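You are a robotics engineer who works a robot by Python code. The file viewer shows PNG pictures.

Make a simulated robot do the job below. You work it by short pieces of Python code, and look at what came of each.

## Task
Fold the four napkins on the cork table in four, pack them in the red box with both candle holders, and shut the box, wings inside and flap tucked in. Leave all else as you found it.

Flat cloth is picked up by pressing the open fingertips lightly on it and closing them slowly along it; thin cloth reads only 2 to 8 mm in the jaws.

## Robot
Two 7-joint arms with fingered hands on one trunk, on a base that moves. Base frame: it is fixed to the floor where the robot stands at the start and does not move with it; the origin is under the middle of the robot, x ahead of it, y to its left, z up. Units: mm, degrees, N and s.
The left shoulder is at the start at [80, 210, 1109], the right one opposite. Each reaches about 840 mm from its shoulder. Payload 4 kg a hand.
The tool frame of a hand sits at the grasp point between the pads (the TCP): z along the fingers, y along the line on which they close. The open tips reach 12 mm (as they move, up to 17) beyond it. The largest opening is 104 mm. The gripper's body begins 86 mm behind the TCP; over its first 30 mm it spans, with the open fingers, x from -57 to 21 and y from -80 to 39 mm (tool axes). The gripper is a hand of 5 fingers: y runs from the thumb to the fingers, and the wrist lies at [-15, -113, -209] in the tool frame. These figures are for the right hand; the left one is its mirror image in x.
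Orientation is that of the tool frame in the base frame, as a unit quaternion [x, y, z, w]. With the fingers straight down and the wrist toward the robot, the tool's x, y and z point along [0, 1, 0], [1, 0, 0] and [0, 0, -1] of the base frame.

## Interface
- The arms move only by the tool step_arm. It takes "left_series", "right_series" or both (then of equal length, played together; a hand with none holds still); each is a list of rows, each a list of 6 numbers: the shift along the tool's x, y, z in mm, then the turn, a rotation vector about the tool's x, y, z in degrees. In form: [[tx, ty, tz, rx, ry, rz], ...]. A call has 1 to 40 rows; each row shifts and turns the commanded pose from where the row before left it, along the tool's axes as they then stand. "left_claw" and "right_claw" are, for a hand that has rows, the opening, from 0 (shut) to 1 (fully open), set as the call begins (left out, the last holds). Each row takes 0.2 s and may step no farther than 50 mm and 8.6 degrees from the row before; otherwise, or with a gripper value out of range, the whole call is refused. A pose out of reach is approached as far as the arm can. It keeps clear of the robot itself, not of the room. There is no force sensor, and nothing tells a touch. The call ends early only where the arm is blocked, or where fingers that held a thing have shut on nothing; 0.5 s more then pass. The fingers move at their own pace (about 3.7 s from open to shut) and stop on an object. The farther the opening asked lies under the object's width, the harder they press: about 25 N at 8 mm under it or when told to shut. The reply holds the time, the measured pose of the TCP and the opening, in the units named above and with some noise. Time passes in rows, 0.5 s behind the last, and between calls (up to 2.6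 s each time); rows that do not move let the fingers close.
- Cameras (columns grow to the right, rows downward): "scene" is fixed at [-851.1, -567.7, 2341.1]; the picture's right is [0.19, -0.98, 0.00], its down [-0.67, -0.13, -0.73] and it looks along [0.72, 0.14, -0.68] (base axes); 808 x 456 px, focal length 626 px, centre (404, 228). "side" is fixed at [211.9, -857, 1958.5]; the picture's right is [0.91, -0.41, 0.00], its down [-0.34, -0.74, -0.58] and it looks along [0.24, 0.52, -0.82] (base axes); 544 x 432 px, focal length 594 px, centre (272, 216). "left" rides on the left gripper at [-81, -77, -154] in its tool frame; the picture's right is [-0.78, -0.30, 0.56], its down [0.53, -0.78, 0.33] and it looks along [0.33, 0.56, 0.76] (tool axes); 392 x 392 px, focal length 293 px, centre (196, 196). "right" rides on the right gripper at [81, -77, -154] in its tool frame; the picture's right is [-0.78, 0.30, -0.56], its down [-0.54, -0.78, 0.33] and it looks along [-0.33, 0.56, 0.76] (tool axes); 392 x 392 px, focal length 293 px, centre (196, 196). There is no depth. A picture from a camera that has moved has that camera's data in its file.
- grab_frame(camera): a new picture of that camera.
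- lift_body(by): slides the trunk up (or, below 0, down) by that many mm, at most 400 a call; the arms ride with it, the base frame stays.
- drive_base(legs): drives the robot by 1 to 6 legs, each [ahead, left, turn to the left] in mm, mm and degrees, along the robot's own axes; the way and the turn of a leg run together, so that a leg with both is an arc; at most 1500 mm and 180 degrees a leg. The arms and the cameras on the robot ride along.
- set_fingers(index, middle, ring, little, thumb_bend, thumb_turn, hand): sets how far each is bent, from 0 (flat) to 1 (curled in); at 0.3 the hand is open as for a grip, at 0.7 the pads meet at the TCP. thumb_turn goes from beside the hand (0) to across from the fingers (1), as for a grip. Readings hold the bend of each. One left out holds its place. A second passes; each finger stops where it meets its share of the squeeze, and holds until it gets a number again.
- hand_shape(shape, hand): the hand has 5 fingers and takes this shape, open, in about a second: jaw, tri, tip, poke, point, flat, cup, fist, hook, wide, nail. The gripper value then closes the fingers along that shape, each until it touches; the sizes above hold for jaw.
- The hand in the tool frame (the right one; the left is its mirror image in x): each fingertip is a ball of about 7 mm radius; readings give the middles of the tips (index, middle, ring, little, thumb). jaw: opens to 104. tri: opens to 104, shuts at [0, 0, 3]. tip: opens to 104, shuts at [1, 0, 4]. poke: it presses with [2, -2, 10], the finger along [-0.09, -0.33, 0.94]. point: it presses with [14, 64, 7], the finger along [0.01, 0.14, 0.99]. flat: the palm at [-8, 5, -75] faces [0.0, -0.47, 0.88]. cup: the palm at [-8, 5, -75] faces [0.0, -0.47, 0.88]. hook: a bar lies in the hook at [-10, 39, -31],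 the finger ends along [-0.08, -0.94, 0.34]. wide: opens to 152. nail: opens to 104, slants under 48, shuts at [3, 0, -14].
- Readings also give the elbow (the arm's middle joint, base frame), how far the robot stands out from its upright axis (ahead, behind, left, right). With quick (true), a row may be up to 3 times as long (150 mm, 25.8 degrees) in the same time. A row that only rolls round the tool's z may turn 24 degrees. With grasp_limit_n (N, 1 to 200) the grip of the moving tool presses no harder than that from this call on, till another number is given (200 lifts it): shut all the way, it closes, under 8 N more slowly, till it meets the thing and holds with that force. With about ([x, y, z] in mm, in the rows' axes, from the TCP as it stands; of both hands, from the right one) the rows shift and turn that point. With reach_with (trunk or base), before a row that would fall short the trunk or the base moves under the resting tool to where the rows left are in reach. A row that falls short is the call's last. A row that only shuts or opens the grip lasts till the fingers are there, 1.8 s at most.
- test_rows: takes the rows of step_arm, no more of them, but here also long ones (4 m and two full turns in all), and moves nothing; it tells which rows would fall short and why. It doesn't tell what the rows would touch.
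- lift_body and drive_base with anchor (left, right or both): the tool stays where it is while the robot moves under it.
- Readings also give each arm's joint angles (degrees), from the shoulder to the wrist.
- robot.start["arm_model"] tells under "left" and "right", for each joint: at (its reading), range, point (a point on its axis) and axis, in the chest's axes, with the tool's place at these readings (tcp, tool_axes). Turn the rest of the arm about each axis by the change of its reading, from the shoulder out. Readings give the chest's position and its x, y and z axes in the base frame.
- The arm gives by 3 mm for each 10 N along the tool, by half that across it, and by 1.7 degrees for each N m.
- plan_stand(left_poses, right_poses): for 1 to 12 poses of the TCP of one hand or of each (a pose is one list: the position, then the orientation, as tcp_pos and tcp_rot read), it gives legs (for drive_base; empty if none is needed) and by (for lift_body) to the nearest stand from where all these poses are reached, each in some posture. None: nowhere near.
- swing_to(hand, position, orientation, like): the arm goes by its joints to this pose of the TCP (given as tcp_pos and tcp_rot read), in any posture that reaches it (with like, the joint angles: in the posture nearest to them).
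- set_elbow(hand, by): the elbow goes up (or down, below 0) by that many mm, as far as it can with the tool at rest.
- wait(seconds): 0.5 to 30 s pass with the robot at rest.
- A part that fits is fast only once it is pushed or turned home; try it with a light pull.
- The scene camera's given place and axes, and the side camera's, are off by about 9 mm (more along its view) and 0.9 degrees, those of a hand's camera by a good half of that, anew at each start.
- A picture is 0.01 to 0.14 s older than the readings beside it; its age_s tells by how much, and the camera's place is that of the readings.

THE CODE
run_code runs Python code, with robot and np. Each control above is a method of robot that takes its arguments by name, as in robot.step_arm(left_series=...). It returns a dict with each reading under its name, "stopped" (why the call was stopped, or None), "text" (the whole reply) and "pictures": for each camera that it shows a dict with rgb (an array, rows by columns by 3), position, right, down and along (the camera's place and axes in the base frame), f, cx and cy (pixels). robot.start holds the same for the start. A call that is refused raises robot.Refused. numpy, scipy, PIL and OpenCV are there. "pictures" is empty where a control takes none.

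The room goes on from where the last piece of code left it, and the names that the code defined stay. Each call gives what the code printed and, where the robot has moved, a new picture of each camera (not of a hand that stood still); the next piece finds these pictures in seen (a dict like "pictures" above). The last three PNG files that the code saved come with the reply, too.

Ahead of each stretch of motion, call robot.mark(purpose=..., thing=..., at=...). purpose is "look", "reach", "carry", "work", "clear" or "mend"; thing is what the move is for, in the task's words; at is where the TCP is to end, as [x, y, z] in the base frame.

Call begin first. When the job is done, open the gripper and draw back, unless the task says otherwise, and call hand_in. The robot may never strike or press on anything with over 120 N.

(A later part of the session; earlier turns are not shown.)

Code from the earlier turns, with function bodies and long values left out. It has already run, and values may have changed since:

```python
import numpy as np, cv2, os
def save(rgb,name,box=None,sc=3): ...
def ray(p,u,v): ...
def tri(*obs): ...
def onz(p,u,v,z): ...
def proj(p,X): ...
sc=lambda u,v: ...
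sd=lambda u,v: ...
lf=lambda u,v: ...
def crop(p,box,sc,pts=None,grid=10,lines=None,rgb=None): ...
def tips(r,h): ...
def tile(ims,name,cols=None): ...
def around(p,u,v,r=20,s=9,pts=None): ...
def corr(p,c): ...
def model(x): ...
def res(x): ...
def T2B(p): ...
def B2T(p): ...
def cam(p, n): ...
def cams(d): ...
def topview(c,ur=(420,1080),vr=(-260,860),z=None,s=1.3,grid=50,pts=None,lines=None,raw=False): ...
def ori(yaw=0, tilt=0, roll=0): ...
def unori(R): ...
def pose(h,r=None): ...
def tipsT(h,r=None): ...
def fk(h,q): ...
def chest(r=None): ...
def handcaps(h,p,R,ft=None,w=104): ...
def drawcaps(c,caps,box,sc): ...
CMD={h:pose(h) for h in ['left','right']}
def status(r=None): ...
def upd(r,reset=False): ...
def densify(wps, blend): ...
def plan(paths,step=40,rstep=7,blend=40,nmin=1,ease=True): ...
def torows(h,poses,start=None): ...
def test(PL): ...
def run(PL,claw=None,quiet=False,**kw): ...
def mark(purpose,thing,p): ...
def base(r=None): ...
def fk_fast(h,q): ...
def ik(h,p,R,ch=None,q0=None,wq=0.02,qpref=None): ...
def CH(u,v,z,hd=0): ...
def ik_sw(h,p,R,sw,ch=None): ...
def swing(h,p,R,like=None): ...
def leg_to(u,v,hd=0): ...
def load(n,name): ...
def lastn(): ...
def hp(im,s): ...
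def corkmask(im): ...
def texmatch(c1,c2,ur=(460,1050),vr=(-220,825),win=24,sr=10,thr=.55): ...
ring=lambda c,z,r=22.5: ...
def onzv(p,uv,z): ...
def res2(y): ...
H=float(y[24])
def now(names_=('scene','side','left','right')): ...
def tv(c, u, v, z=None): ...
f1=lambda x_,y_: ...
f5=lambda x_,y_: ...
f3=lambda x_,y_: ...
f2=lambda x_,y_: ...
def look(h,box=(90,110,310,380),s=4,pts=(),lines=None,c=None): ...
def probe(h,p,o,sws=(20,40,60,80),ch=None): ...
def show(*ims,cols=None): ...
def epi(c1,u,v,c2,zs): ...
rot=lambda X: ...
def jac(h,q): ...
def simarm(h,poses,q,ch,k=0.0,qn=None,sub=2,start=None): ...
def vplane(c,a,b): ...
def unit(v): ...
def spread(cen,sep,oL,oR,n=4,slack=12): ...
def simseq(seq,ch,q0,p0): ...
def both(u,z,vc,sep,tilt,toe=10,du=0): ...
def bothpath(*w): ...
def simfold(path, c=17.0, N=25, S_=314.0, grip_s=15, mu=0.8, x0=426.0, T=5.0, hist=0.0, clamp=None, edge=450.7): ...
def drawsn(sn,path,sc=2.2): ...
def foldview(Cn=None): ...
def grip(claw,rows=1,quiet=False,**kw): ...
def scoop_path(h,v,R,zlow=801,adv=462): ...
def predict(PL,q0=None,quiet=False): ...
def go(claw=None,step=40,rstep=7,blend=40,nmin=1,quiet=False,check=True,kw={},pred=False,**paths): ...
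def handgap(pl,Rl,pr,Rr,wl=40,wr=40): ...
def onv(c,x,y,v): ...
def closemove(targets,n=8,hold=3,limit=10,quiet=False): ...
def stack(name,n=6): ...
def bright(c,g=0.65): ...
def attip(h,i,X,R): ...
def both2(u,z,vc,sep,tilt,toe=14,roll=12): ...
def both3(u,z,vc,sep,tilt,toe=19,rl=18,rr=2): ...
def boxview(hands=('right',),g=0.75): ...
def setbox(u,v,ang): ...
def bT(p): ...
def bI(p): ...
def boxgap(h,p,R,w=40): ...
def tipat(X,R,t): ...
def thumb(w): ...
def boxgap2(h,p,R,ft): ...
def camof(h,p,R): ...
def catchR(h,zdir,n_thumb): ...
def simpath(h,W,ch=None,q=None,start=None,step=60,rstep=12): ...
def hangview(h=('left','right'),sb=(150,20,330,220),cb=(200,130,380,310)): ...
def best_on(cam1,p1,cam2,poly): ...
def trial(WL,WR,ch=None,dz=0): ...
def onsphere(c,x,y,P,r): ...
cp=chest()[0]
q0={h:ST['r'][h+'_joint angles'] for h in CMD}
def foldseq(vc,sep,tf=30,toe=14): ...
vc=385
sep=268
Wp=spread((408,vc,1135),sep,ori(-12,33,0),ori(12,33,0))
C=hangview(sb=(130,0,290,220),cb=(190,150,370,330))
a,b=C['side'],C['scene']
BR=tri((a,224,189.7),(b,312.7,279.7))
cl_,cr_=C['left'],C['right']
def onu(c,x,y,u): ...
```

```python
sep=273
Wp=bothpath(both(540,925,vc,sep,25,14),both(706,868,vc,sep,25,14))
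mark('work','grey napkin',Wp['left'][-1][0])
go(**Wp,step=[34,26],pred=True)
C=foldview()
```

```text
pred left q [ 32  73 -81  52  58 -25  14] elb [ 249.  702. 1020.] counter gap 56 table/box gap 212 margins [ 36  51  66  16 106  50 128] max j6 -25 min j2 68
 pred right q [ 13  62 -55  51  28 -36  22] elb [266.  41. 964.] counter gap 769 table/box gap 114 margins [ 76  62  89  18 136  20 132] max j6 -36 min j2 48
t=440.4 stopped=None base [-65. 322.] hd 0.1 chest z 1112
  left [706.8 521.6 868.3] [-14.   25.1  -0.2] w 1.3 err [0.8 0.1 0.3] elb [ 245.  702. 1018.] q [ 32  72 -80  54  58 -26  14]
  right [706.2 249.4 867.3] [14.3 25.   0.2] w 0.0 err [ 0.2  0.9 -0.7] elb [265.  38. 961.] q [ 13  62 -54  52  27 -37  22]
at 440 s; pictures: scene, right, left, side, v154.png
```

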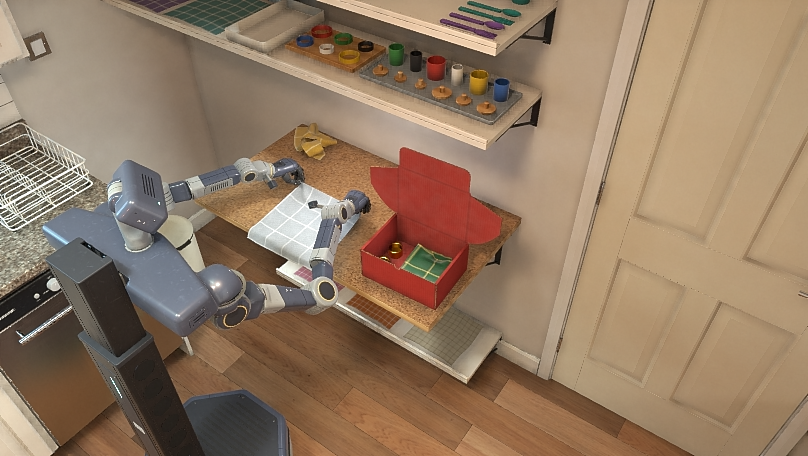

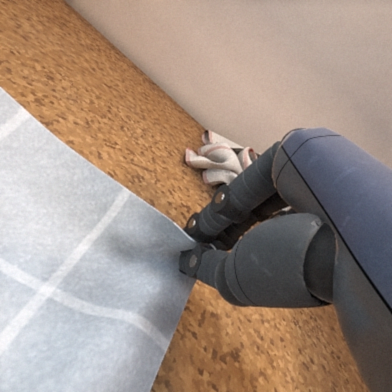

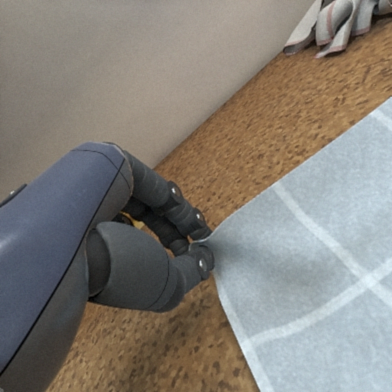

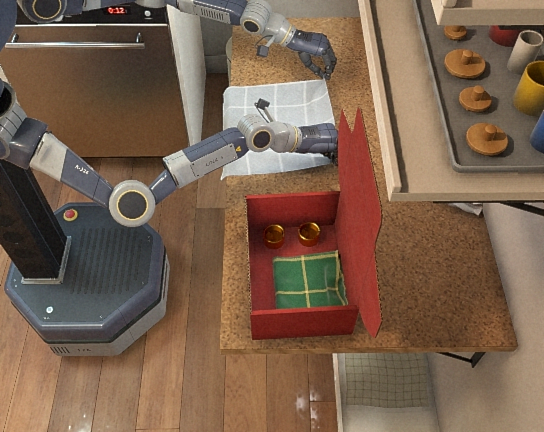

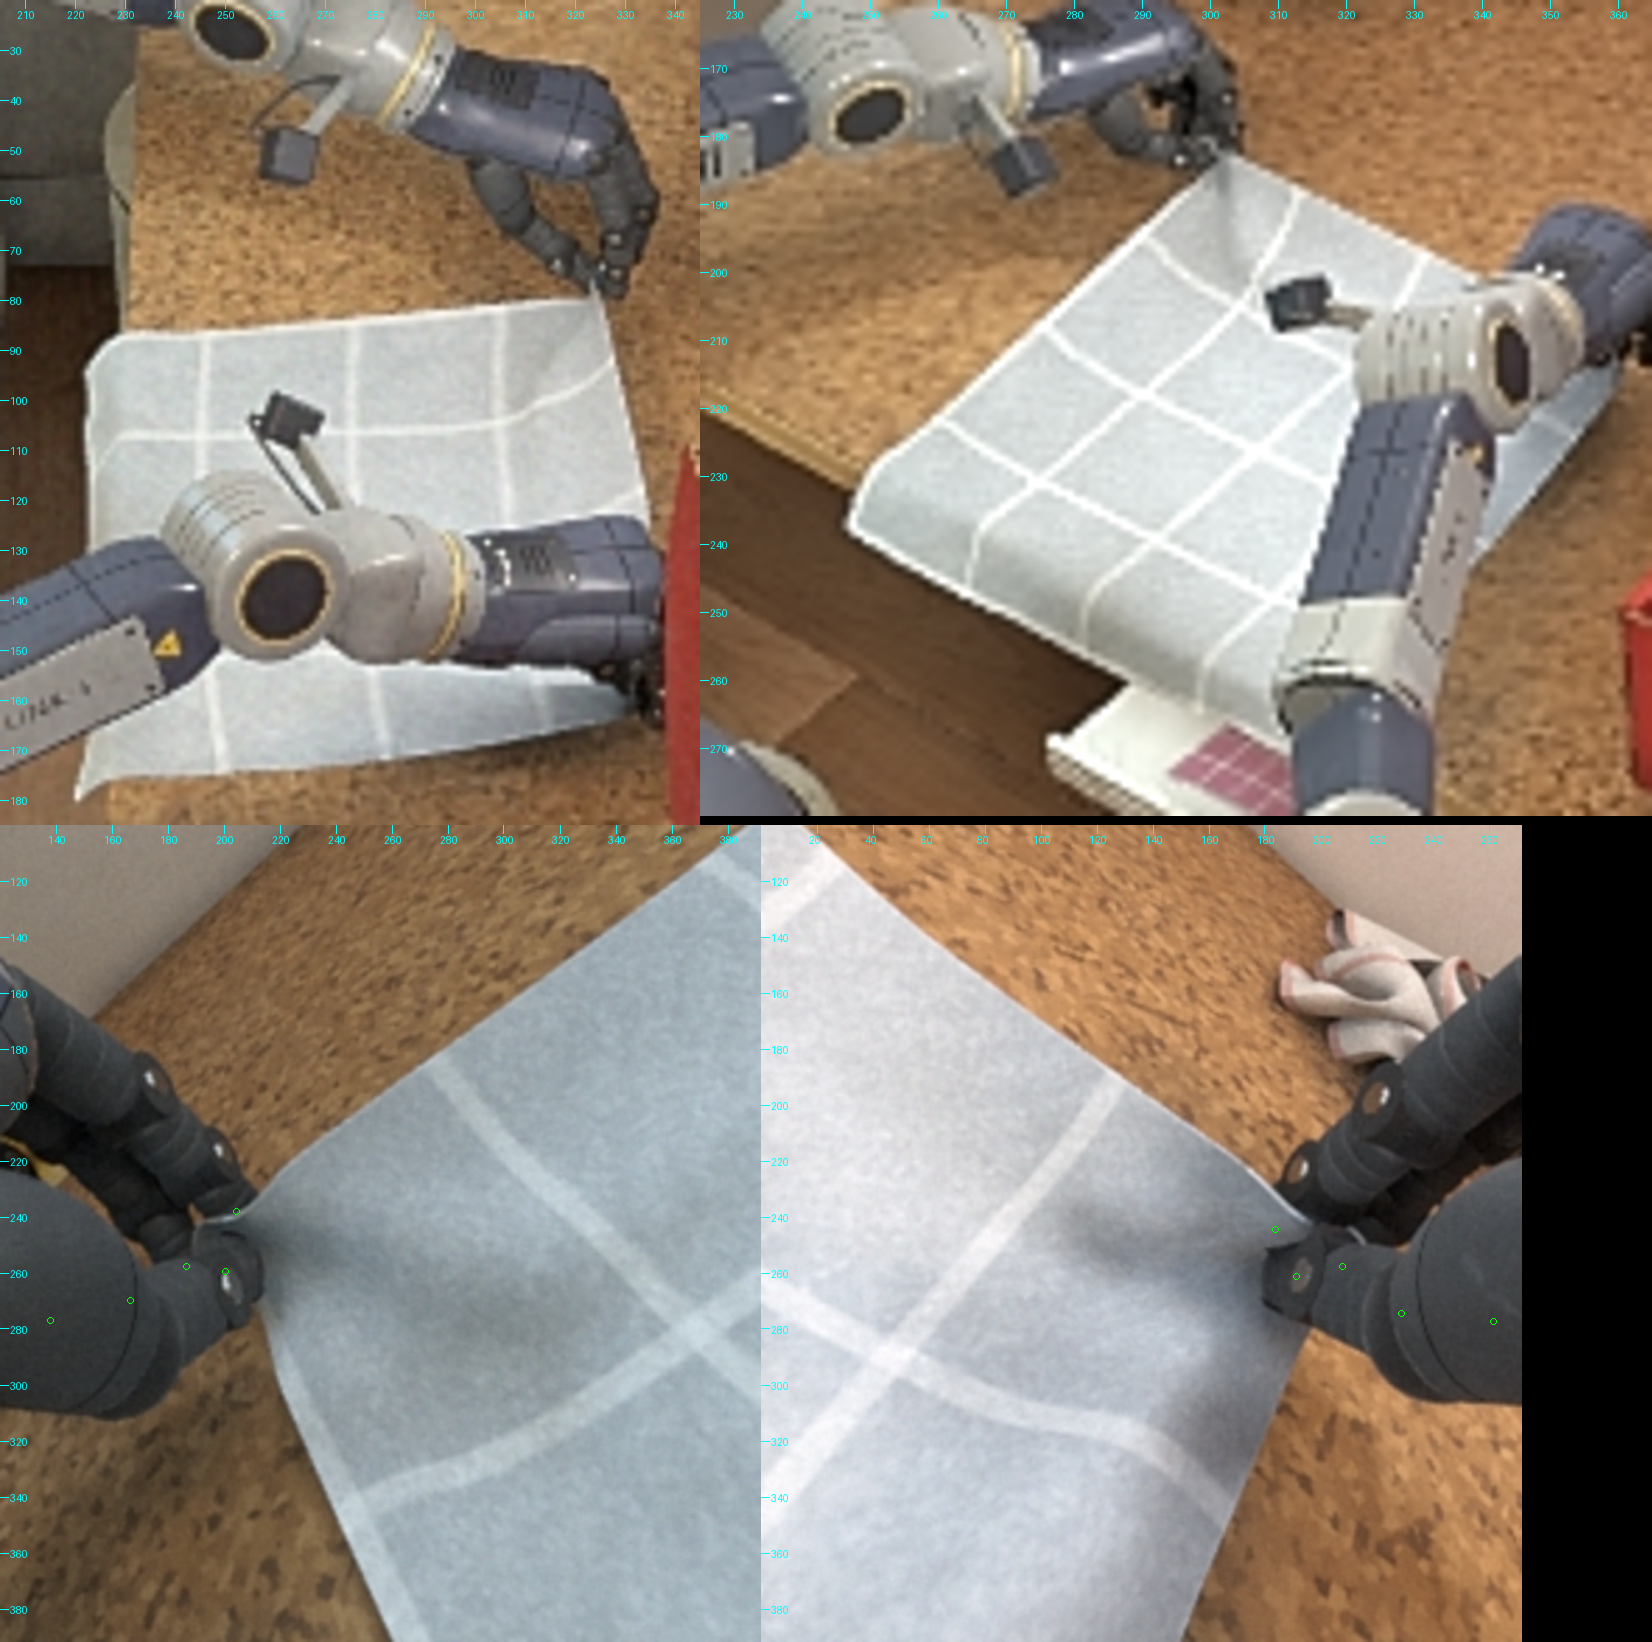

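```python
a=stack('side',8);b=stack('scene',8)
print([onz(a,*p,H+1) for p in [(245.7,86.5),(275,84.5),(246,107),(275.5,107),(249,174),(281.5,171.5)]])
print('NL',tri((a,222,94.5),(b,246.5,237.5)),'NR',onv(a,220.3,180,233))
print('stripe ends',[ (onz(b,*p,800)) for p in [(264.3,246.5),(281.5,255),(298.5,264)]])
```

```text
[array([493.2, 531.1, 820.3]), array([573.8, 538. , 820.3]), array([495.1, 452.4, 820.3]), array([573.8, 451.5, 820.3]), array([505.3, 223.1, 820.3]), array([585. , 230. , 820.3])]
NL (array([426.6, 530.3, 794.2]), [1.5, 1.5]) NR [432.2 233.  785.2]
stripe ends [array([427.3, 443.1, 800. ]), array([431.3, 365.1, 800. ]), array([433.1, 288.2, 800. ])]
at 441 s; pictures: none, as the robot has not moved
```

```python
go(**bothpath(both(712,868,vc,sep,25,14)),step=8,quiet=True)
Wp=bothpath(both(652,905,vc,sep,30,14),both(570,900,vc,sep,35,14),both(500,868,vc,sep,38,14),both(433,834,vc,sep,38,14))
mark('work','grey napkin',Wp['left'][-1][0])
go(**Wp,step=[30,30,26,18],pred=True)
C=foldview()
```

```text
pred left q [ 102   38 -116  117    9  -23   26] elb [-41. 720. 881.] counter gap 58 table/box gap 212 margins [  5  52  31  30 109  82 140] max j6 -23 min j2 38
 pred right q [ 56 -20 -60 116  11 -34 -29] elb [-60. 198. 834.] counter gap 610 table/box gap 116 margins [ 42  46  70  31 138  68 142] max j6 -34 min j2 -20
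t=445.4 stopped=None base [-65. 322.] hd 0.1 chest z 1112
  left [433.2 521.8 833.5] [-14.1  38.1  -0.1] w 1.3 err [ 0.2  0.3 -0.5] elb [-45. 715. 881.] q [ 103   38 -116  116   10  -23   24]
  right [433.4 248.4 832.4] [14.  37.7  0.1] w 0.0 err [ 0.4 -0.1 -1.6] elb [-60. 183. 830.] q [ 52 -18 -58 116   9 -33 -24]
at 445 s; pictures: scene, right, left, side, v155.png
```

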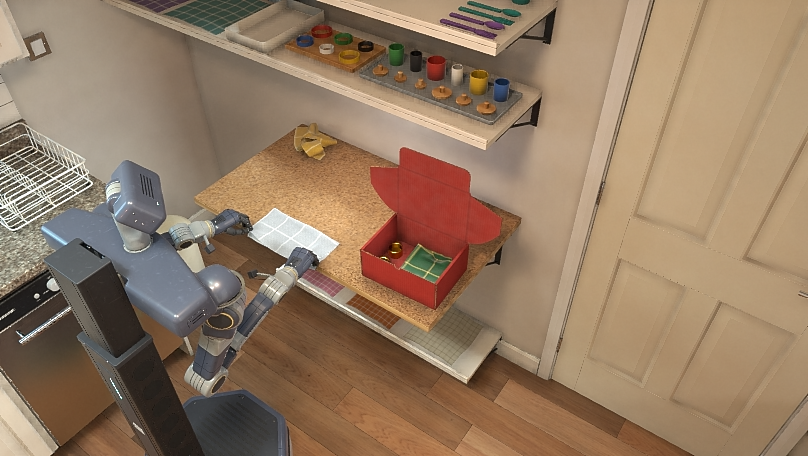

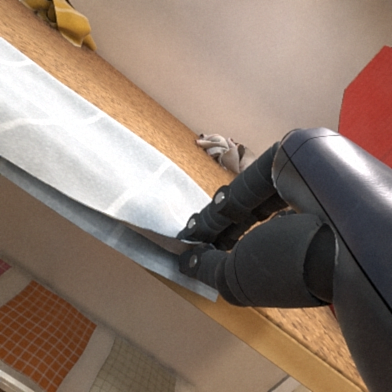

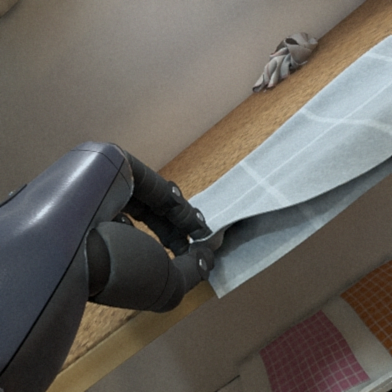

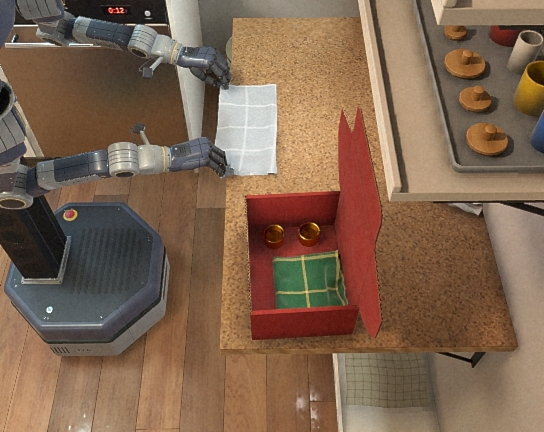

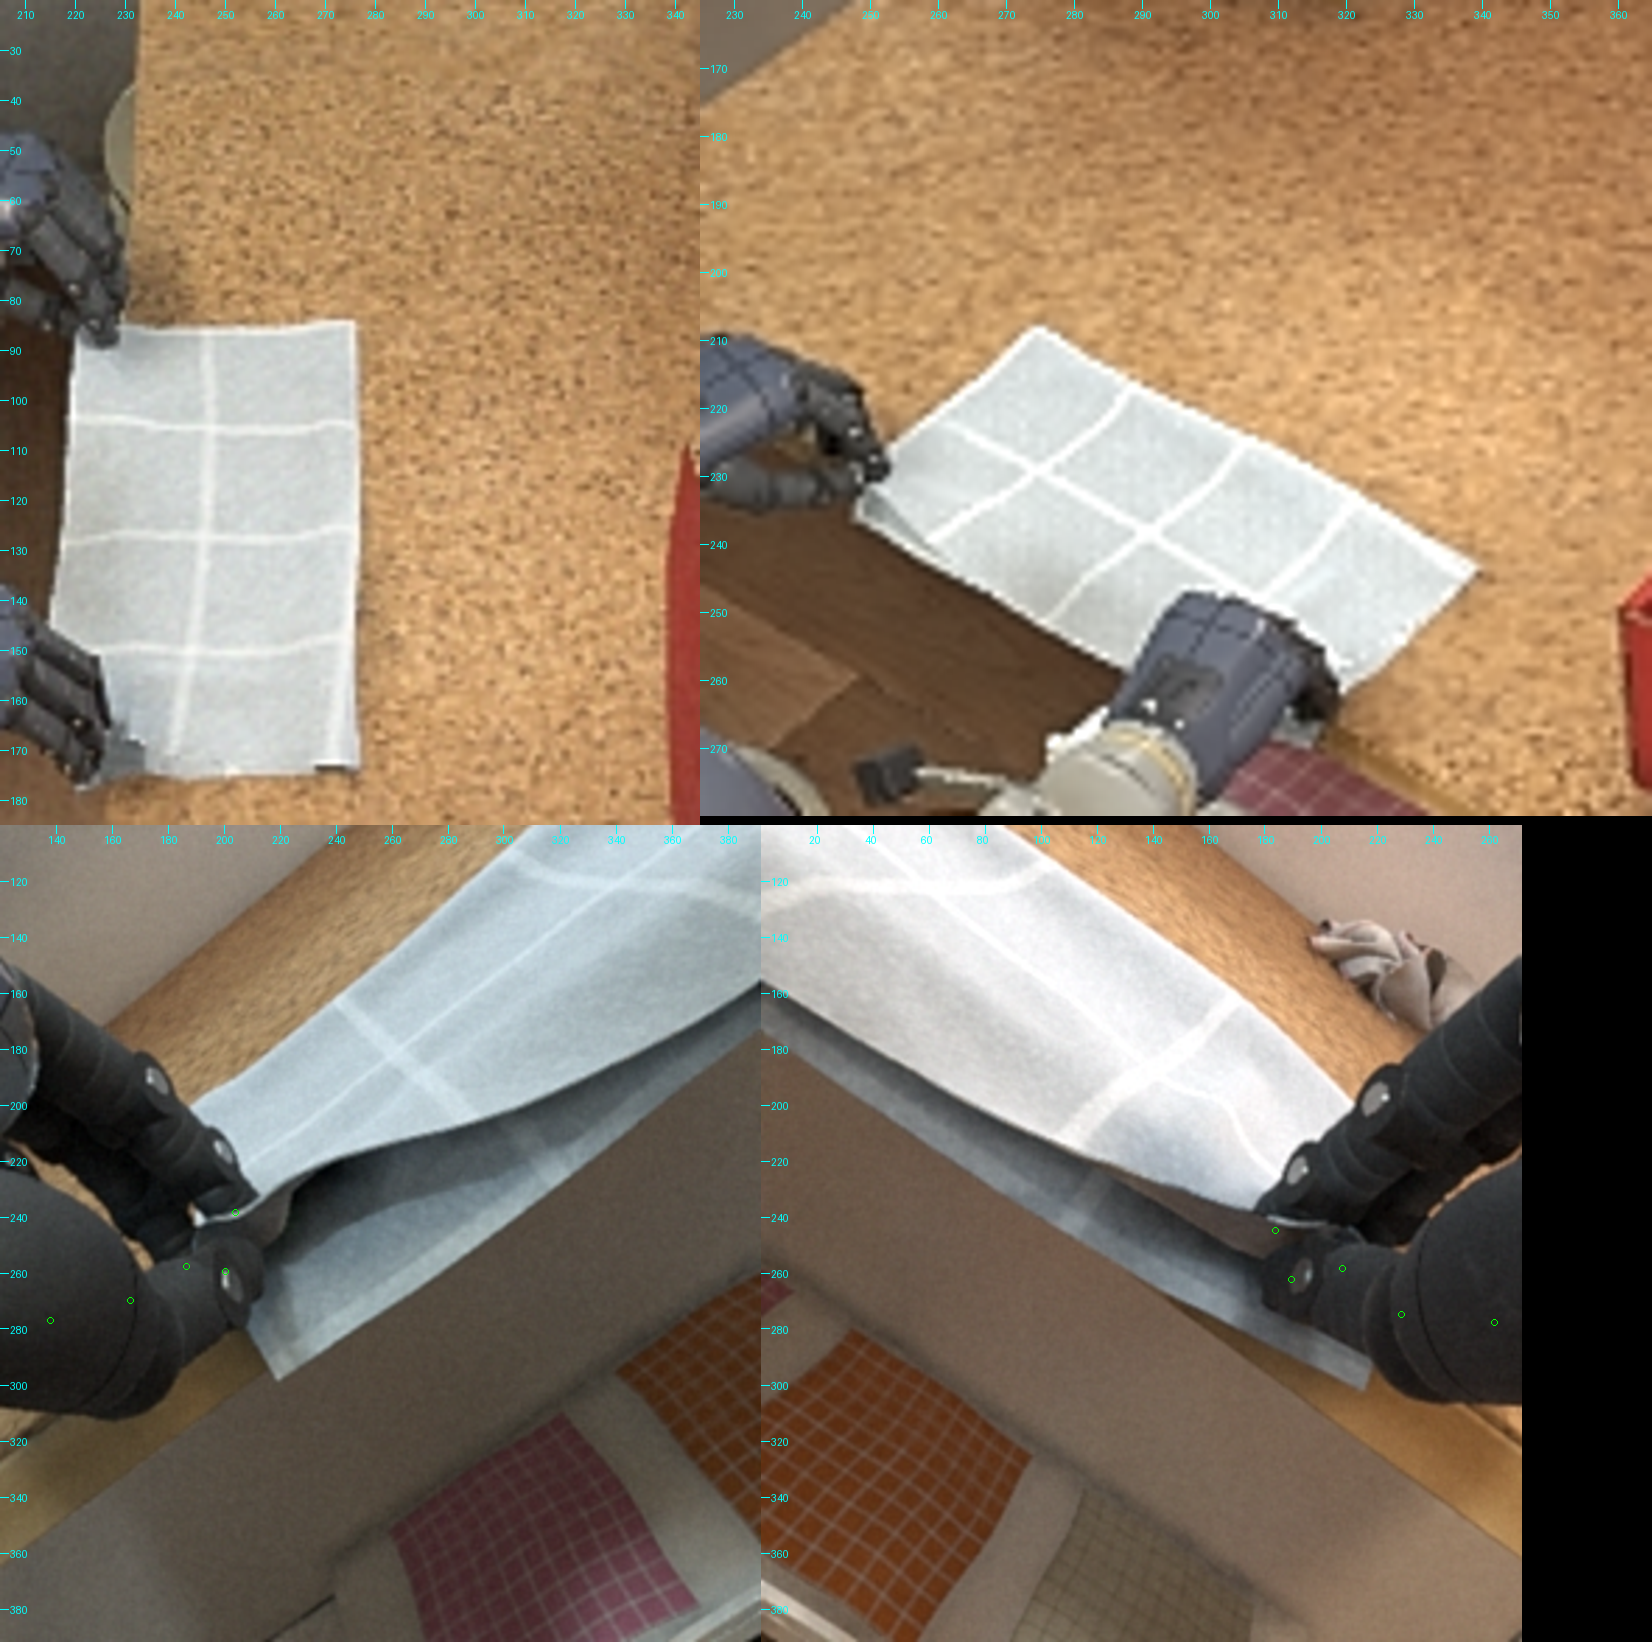

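```python
Wp=bothpath(both(430,834,vc,sep,38,14),both(392,840,vc,sep,35,14))
mark('clear','grey napkin',Wp['left'][-1][0])
go(**Wp,claw={'left':0.3,'right':0.3},step=[1.0,16],blend=2,pred=True)
C=foldview()
```

```text
pred left q [ 107   43 -123  124    7  -27   30] elb [-63. 735. 900.] counter gap 73 table/box gap 424 margins [  0  81  24  23 154  88 142] max j6 -23 min j2 37
 pred right q [ 47 -26 -52 123   8 -38 -29] elb [-94. 209. 849.] counter gap 599 table/box gap 437 margins [ 55  40  89  24 155  77 143] max j6 -33 min j2 -26
t=448.2 stopped=None base [-65. 322.] hd 0.1 chest z 1112
  left [392.1 521.  839.9] [-14.   35.3  -0.1] w 30.9 err [ 0.1 -0.5 -0.1] elb [-66. 746. 916.] q [ 107   47 -124  124    1  -26   39]
  right [391.5 248.1 839. ] [14.1 35.   0.2] w 30.2 err [-0.5 -0.4 -1. ] elb [-95. 186. 842.] q [ 40 -23 -48 124   4 -37 -22]
at 448 s; pictures: scene, right, left, side, v156.png
```

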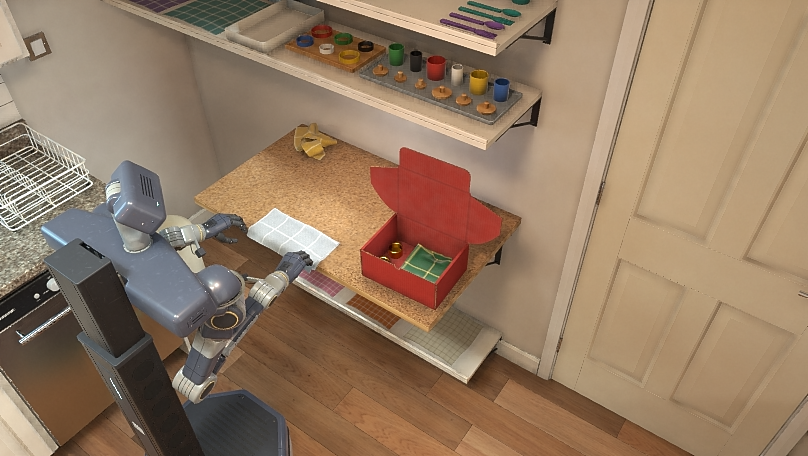

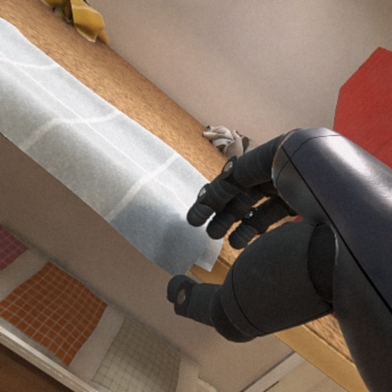

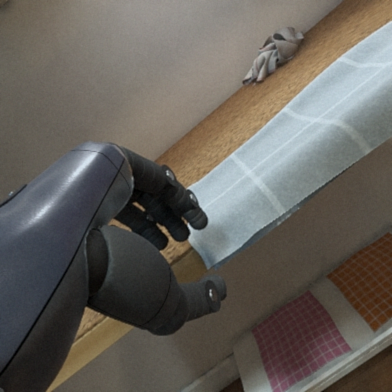

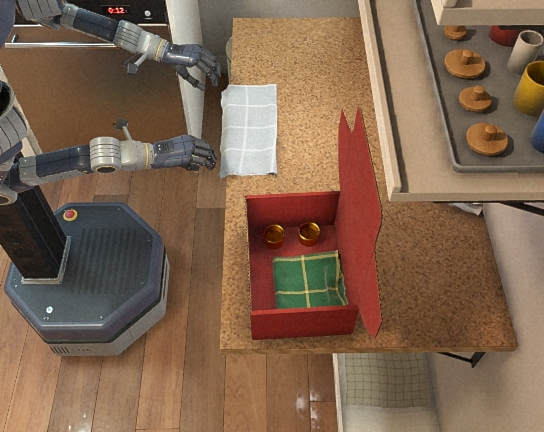

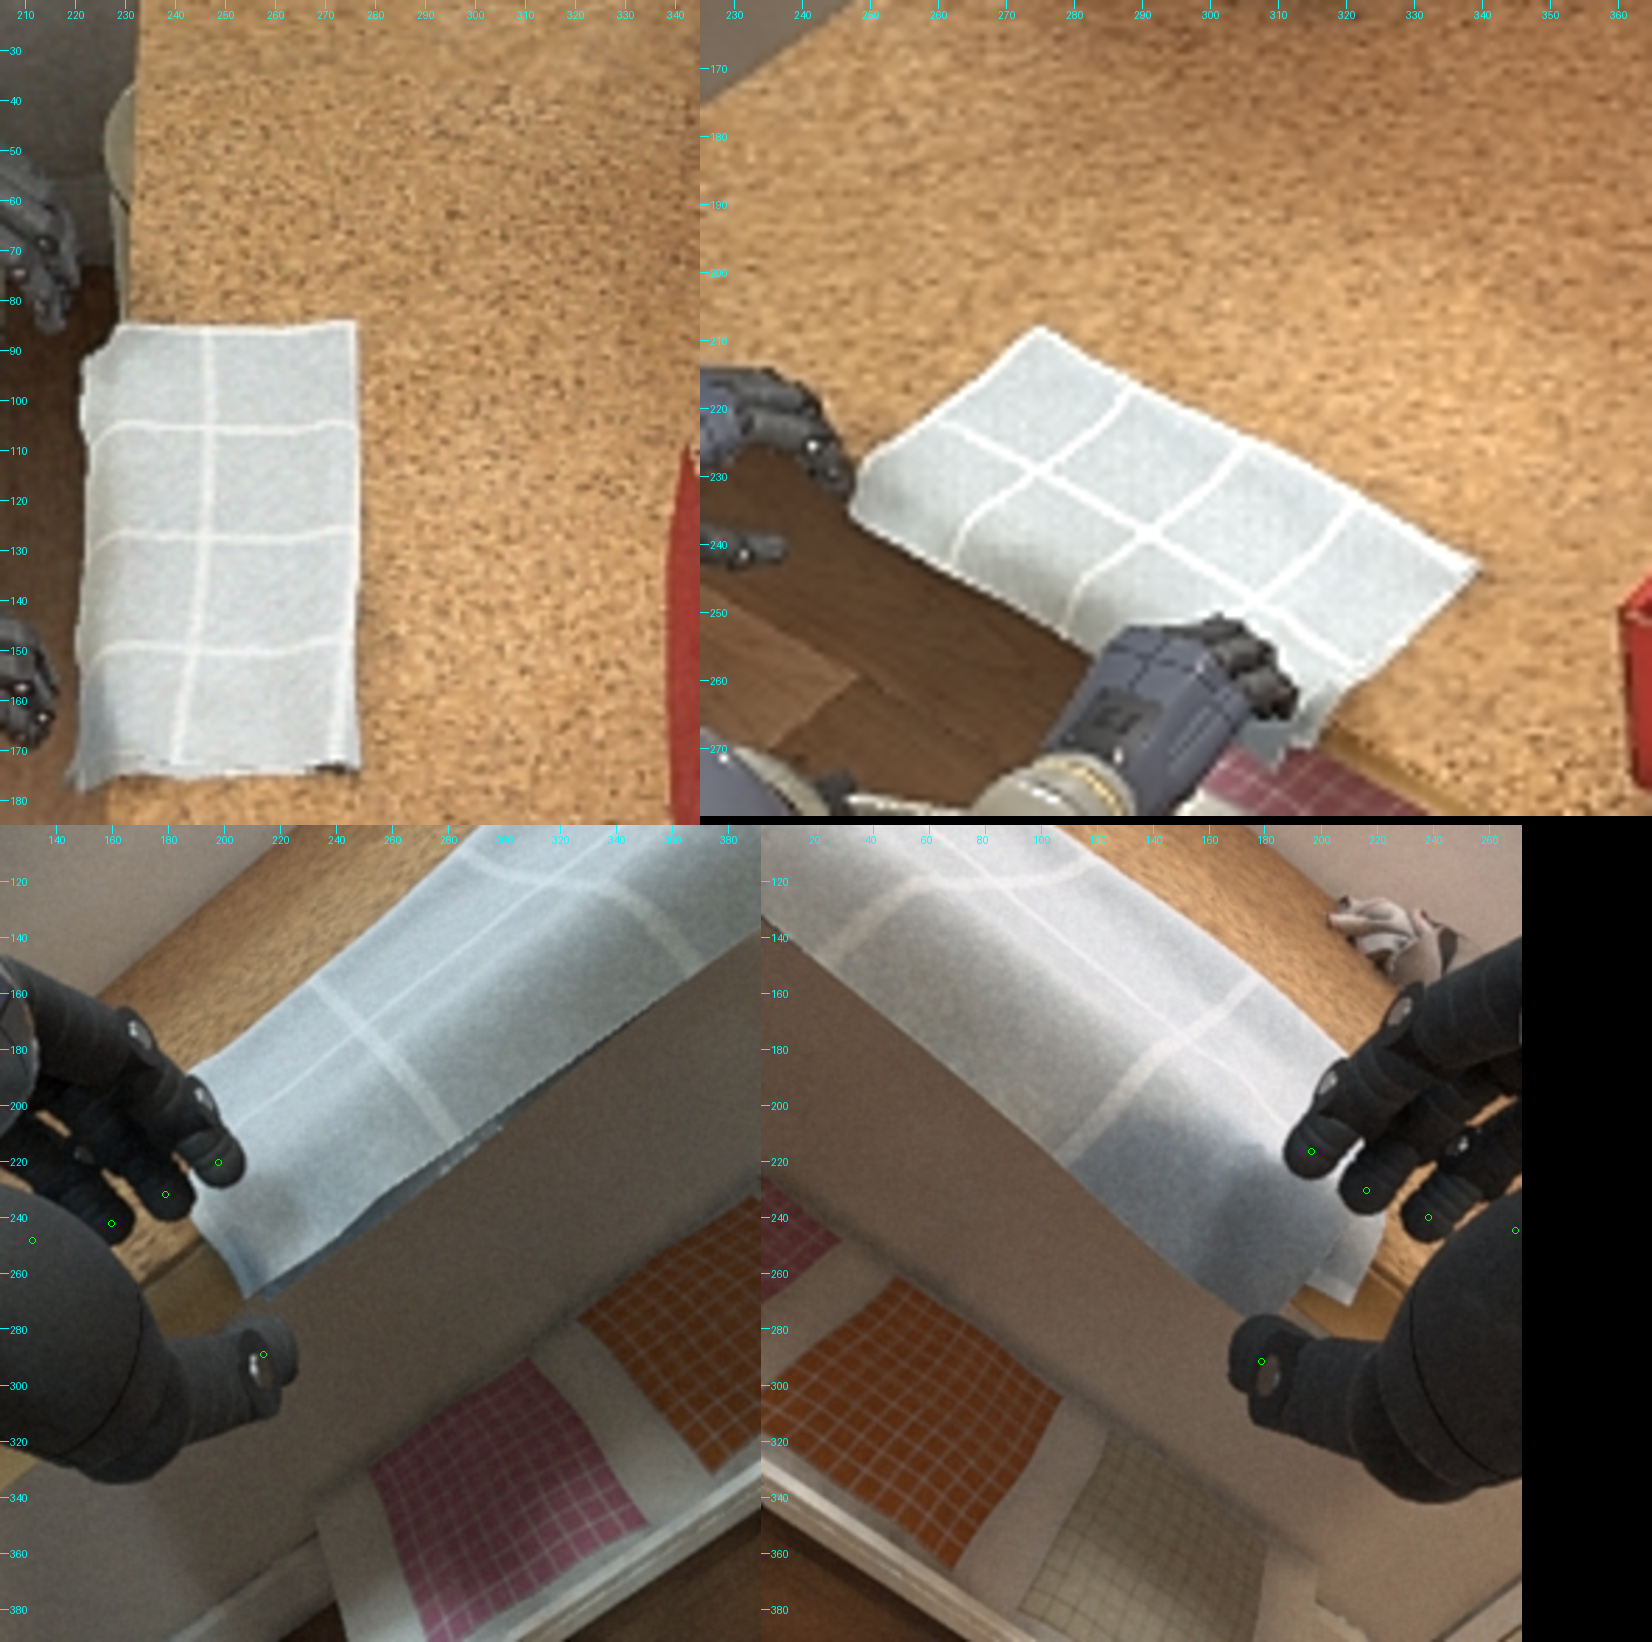

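```python
vN=252
WL=[((405,470,870),ori(-12,22)),((405,340,875),ori(0,20)),((392,vN,830),ori(8,42))]
WR=[((400,185,870),ori(14,25,10)),((405,100,940),ori(12,16,30)),((405,70,985),ori(10,16,45))]
PL=plan(dict(left=WL,right=WR));predict(PL)
print([handgap(*l,*r,56,36) for l,r in zip(PL['left'],PL['right'])])
mark('reach','grey napkin',(462,vN,812))
go(left=WL,right=WR,claw={'left':0.55,'right':0.4},step=36)
cl=stack('left',6);a=stack('side',8);b=stack('scene',8)
show(look('left',(130,130,330,330),4.5,c=bright(cl,.7)),crop(a,(205,150,255,195),14))
```

```text
pred left q [  -7   36  -83   91  -43 -101   87] elb [192. 533. 869.] counter gap 56 table/box gap 190 margins [  7  78  28  20 121  14  85] max j6 -34 min j2 36
 pred right q [ 59  35 -25 108  73 -91  16] elb [ 89. -25. 858.] counter gap 629 table/box gap 289 margins [ 48  47  99  20  91  24 152] max j6 -44 min j2 -19
[(153, 17, 17), (159, 17, 17), (162, 17, 17), (159, 17, 17), (158, 17, 17), (161, 17, 17), (161, 17, 14), (148, 17, 14), (144, 17, 14), (149, 17, 14), (154, 17, 14)]
t=451.5 stopped=None base [-65. 322.] hd 0.1 chest z 1112
  left [391.9 251.3 829.7] [ 8.1 41.8 -0.1] w 56.3 err [-0.1 -0.7 -0.3] elb [197. 532. 873.] q [  -7   37  -85   92  -42 -102   88]
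  right [405.9  69.4 983.5] [10.1 15.8 45.3] w 39.1 err [ 0.9 -0.6 -1.5] elb [ 92. -23. 855.] q [ 58  35 -23 108  73 -92  16]
at 452 s; pictures: scene, right, left, side, v157.png
```

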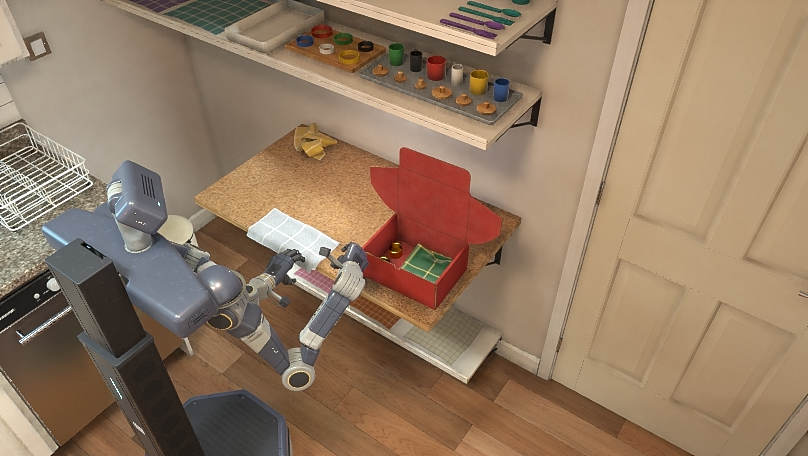

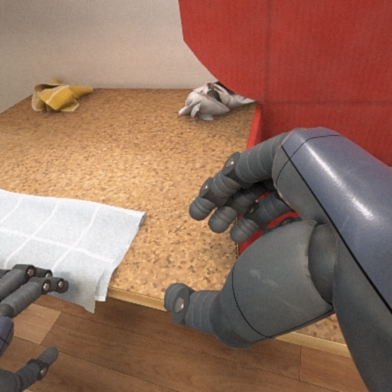

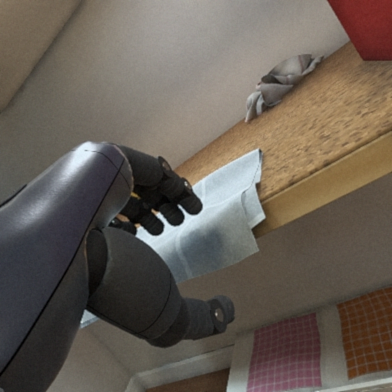

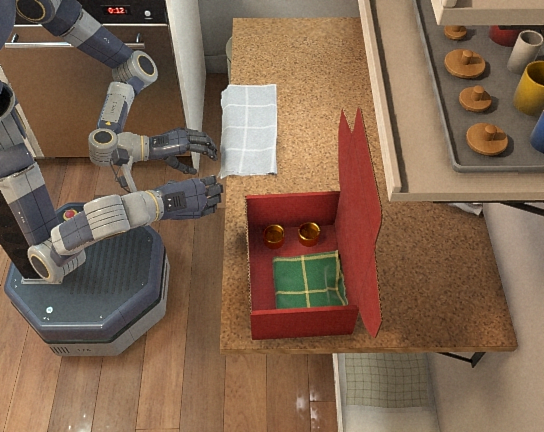

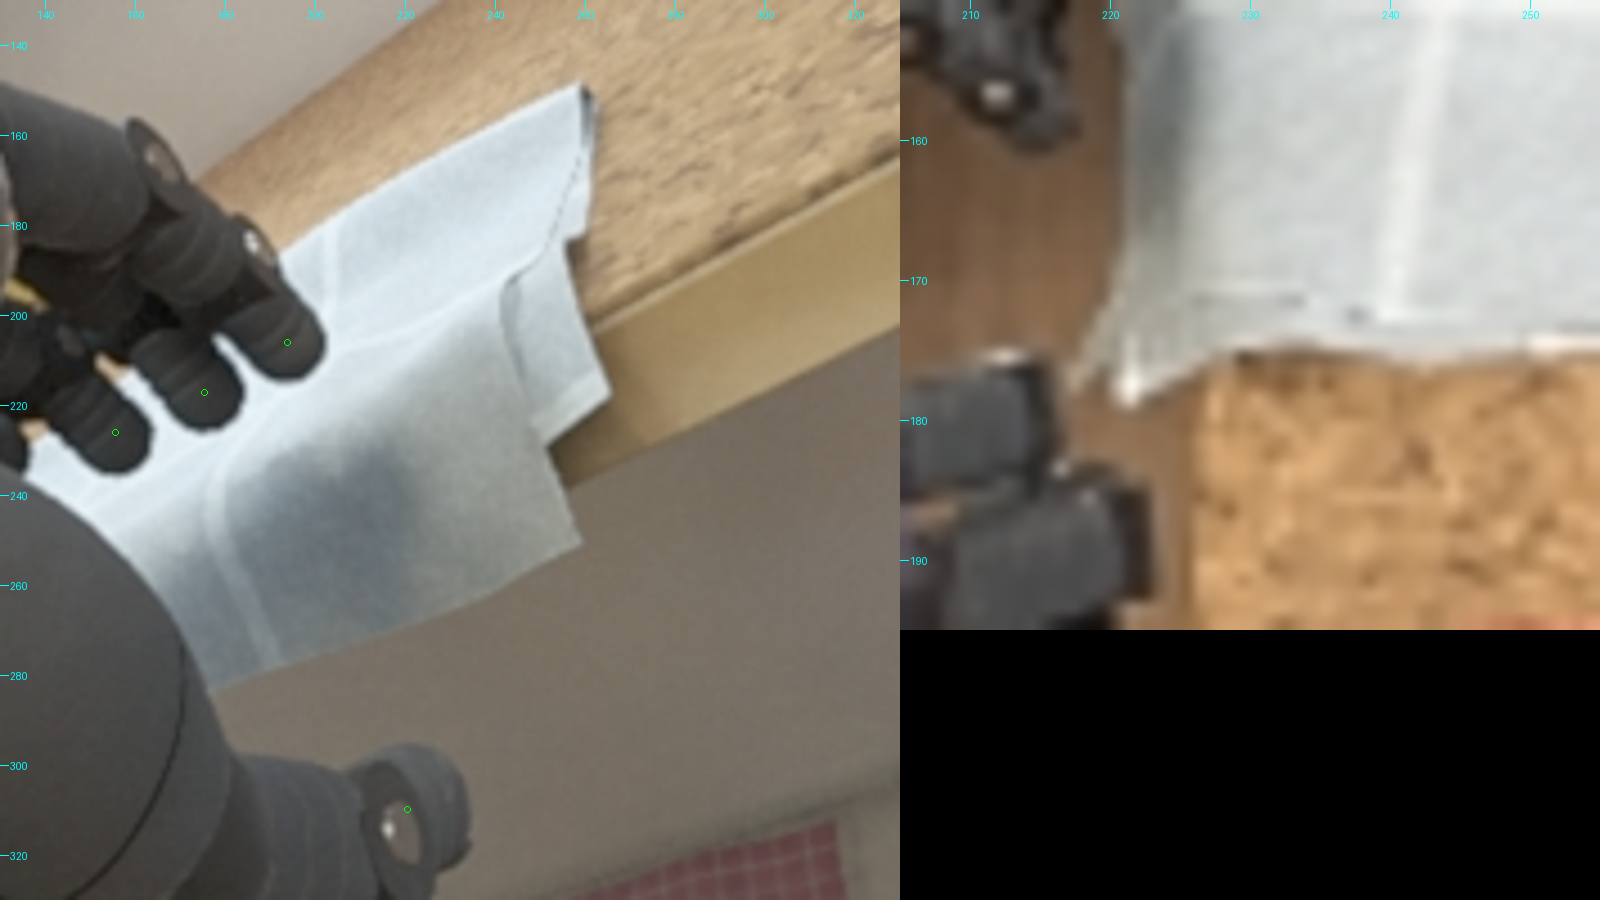

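```python
import inspect
status()
```

```text
t=451.5 stopped=None base [-65. 322.] hd 0.1 chest z 1112
  left [391.9 251.3 829.7] [ 8.1 41.8 -0.1] w 56.3 err [-0.1 -0.7 -0.3] elb [197. 532. 873.] q [  -7   37  -85   92  -42 -102   88]
  right [405.9  69.4 983.5] [10.1 15.8 45.3] w 39.1 err [ 0.9 -0.6 -1.5] elb [ 92. -23. 855.] q [ 58  35 -23 108  73 -92  16]
at 452 s; pictures: none, as the robot has not moved
```

```python
Cn={k:stack(k,4) for k in ('side','scene','left','right')}
show(crop(Cn['scene'],(0,0,808,456),1.6,grid=50),crop(Cn['side'],(0,0,544,432),1.25,grid=50))
show(crop(Cn['side'],(190,60,330,220),5.5),look('left',(120,100,392,392),3,c=Cn['left']))
print(tipsT('left').round(0))
```

```text
[[421. 249. 850.]
 [420. 266. 850.]
 [415. 282. 854.]
 [405. 297. 864.]
 [367. 248. 803.]]
at 452 s; pictures: v158.png, v159.png
```

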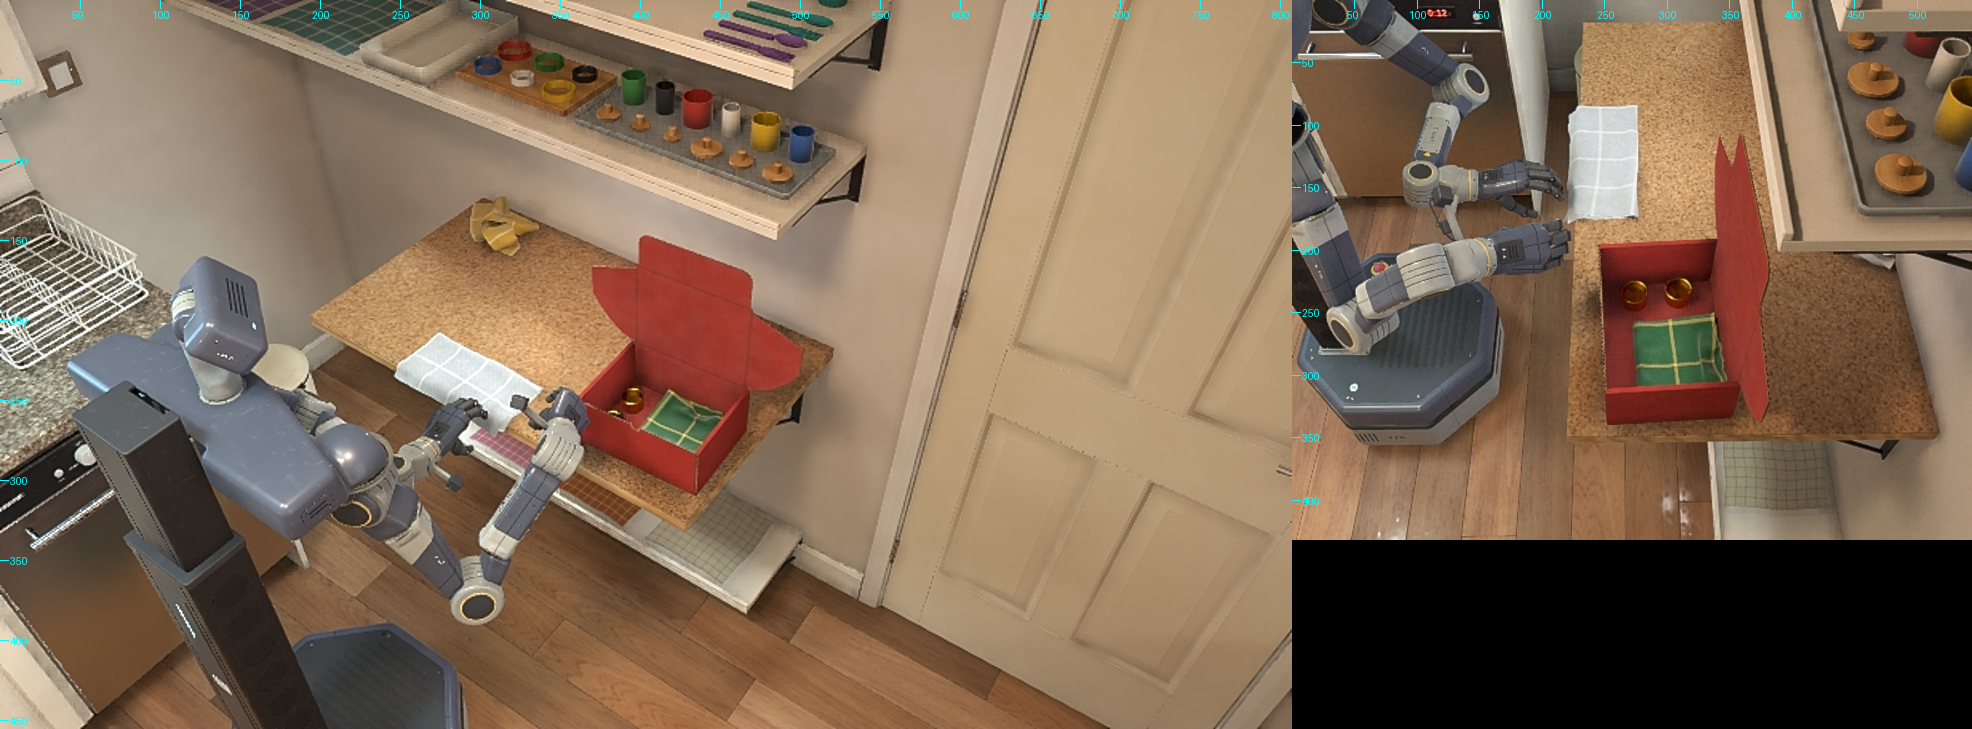

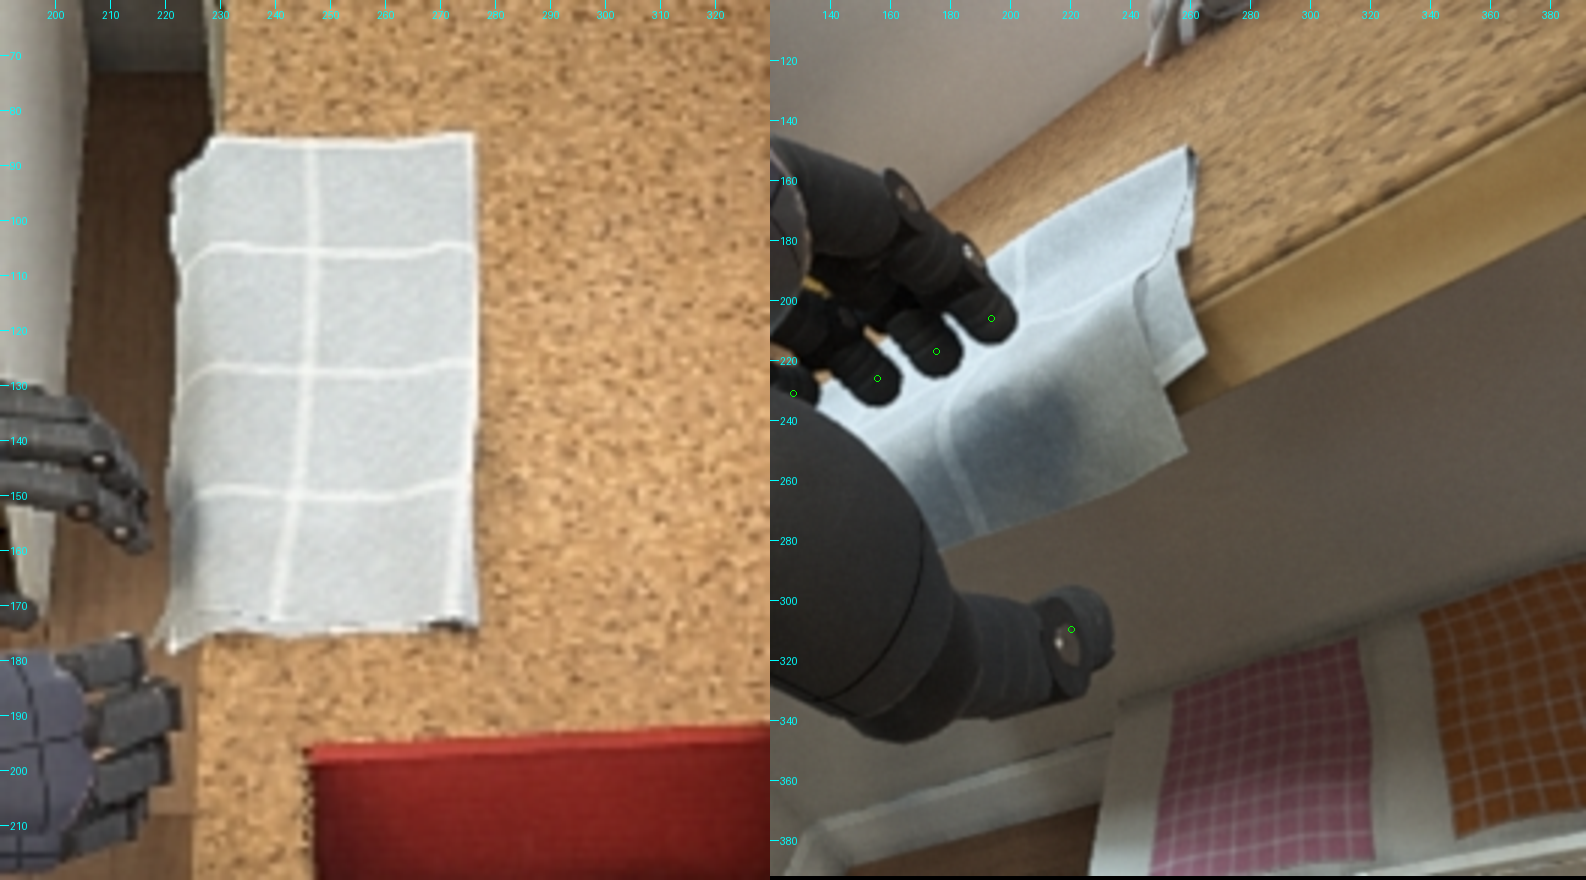

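```python
R=ori(8,48,0)
w=60
def tipsat(p,R,w,h='left'):
    sx=-1 if h=='left' else 1
    T=np.array([[6*sx,7+w/2,4.5],[-11*sx,7+w/2,4.5],[0,-8-w/2,3.5]]);return np.array(p)+R.apply(T)
print(tipsat(*CMD['left'],56).round(1)); print(tipsT('left').round(1))
for p in [(420,253,807),(446,252,806.5),(468,252,808),(464,252,818)]:
    print(p,tipsat(p,R,w).round(0).tolist())
```

```text
[[421.6 250.1 850.1]
 [419.2 266.9 850.1]
 [367.8 248.6 803.3]]
[[421.3 249.4 849.8]
 [419.5 266.3 850.4]
 [415.  281.9 853.8]
 [405.3 296.7 864.1]
 [366.7 248.  802.6]]
(420, 253, 807) [[449.0, 251.0, 831.0], [446.0, 268.0, 831.0], [397.0, 250.0, 776.0]]
(446, 252, 806.5) [[475.0, 250.0, 831.0], [472.0, 267.0, 831.0], [423.0, 249.0, 776.0]]
(468, 252, 808) [[497.0, 250.0, 832.0], [494.0, 267.0, 832.0], [445.0, 249.0, 777.0]]
(464, 252, 818) [[493.0, 250.0, 842.0], [490.0, 267.0, 842.0], [441.0, 249.0, 787.0]]
at 452 s; pictures: none, as the robot has not moved
```

```python
R=ori(8,48,0)
mark('reach','grey napkin',(467,252,809))
go(left=[((418,253,808),R),((467,252,809),R)],claw={'left':60/104},step=[22,18],blend=12,pred=True)
c=stack('left',4);s=stack('side',3)
show(crop(s,(190,110,290,200),8),look('left',(120,100,392,392),3,c=c))
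print(tipsT('left').round(1))
```

```text
pred left q [ -6  41 -85  77 -43 -91  97] elb [213. 534. 885.] counter gap 272 table/box gap 174 margins [101  83  59  58 118  14  75] max j6 -91 min j2 37
t=453.1 stopped=None base [-65. 322.] hd 0.1 chest z 1112
  left [467.7 251.4 808.5] [ 7.7 47.9 -0. ] w 59.2 err [ 0.7 -0.6 -0.5] elb [213. 535. 886.] q [ -5  41 -86  77 -44 -90  97]
  right [405.6  69.4 983.5] [10.  15.7 45.3] w 39.1 err [ 0.6 -0.6 -1.5] elb [ 92. -23. 855.] q [ 58  35 -23 108  73 -92  16]
[[495.6 249.2 832.9]
 [494.3 266.1 833.6]
 [488.9 282.2 836.4]
 [479.1 296.6 845.2]
 [444.6 247.9 778.7]]
at 453 s; pictures: scene, left, side, v160.png
```

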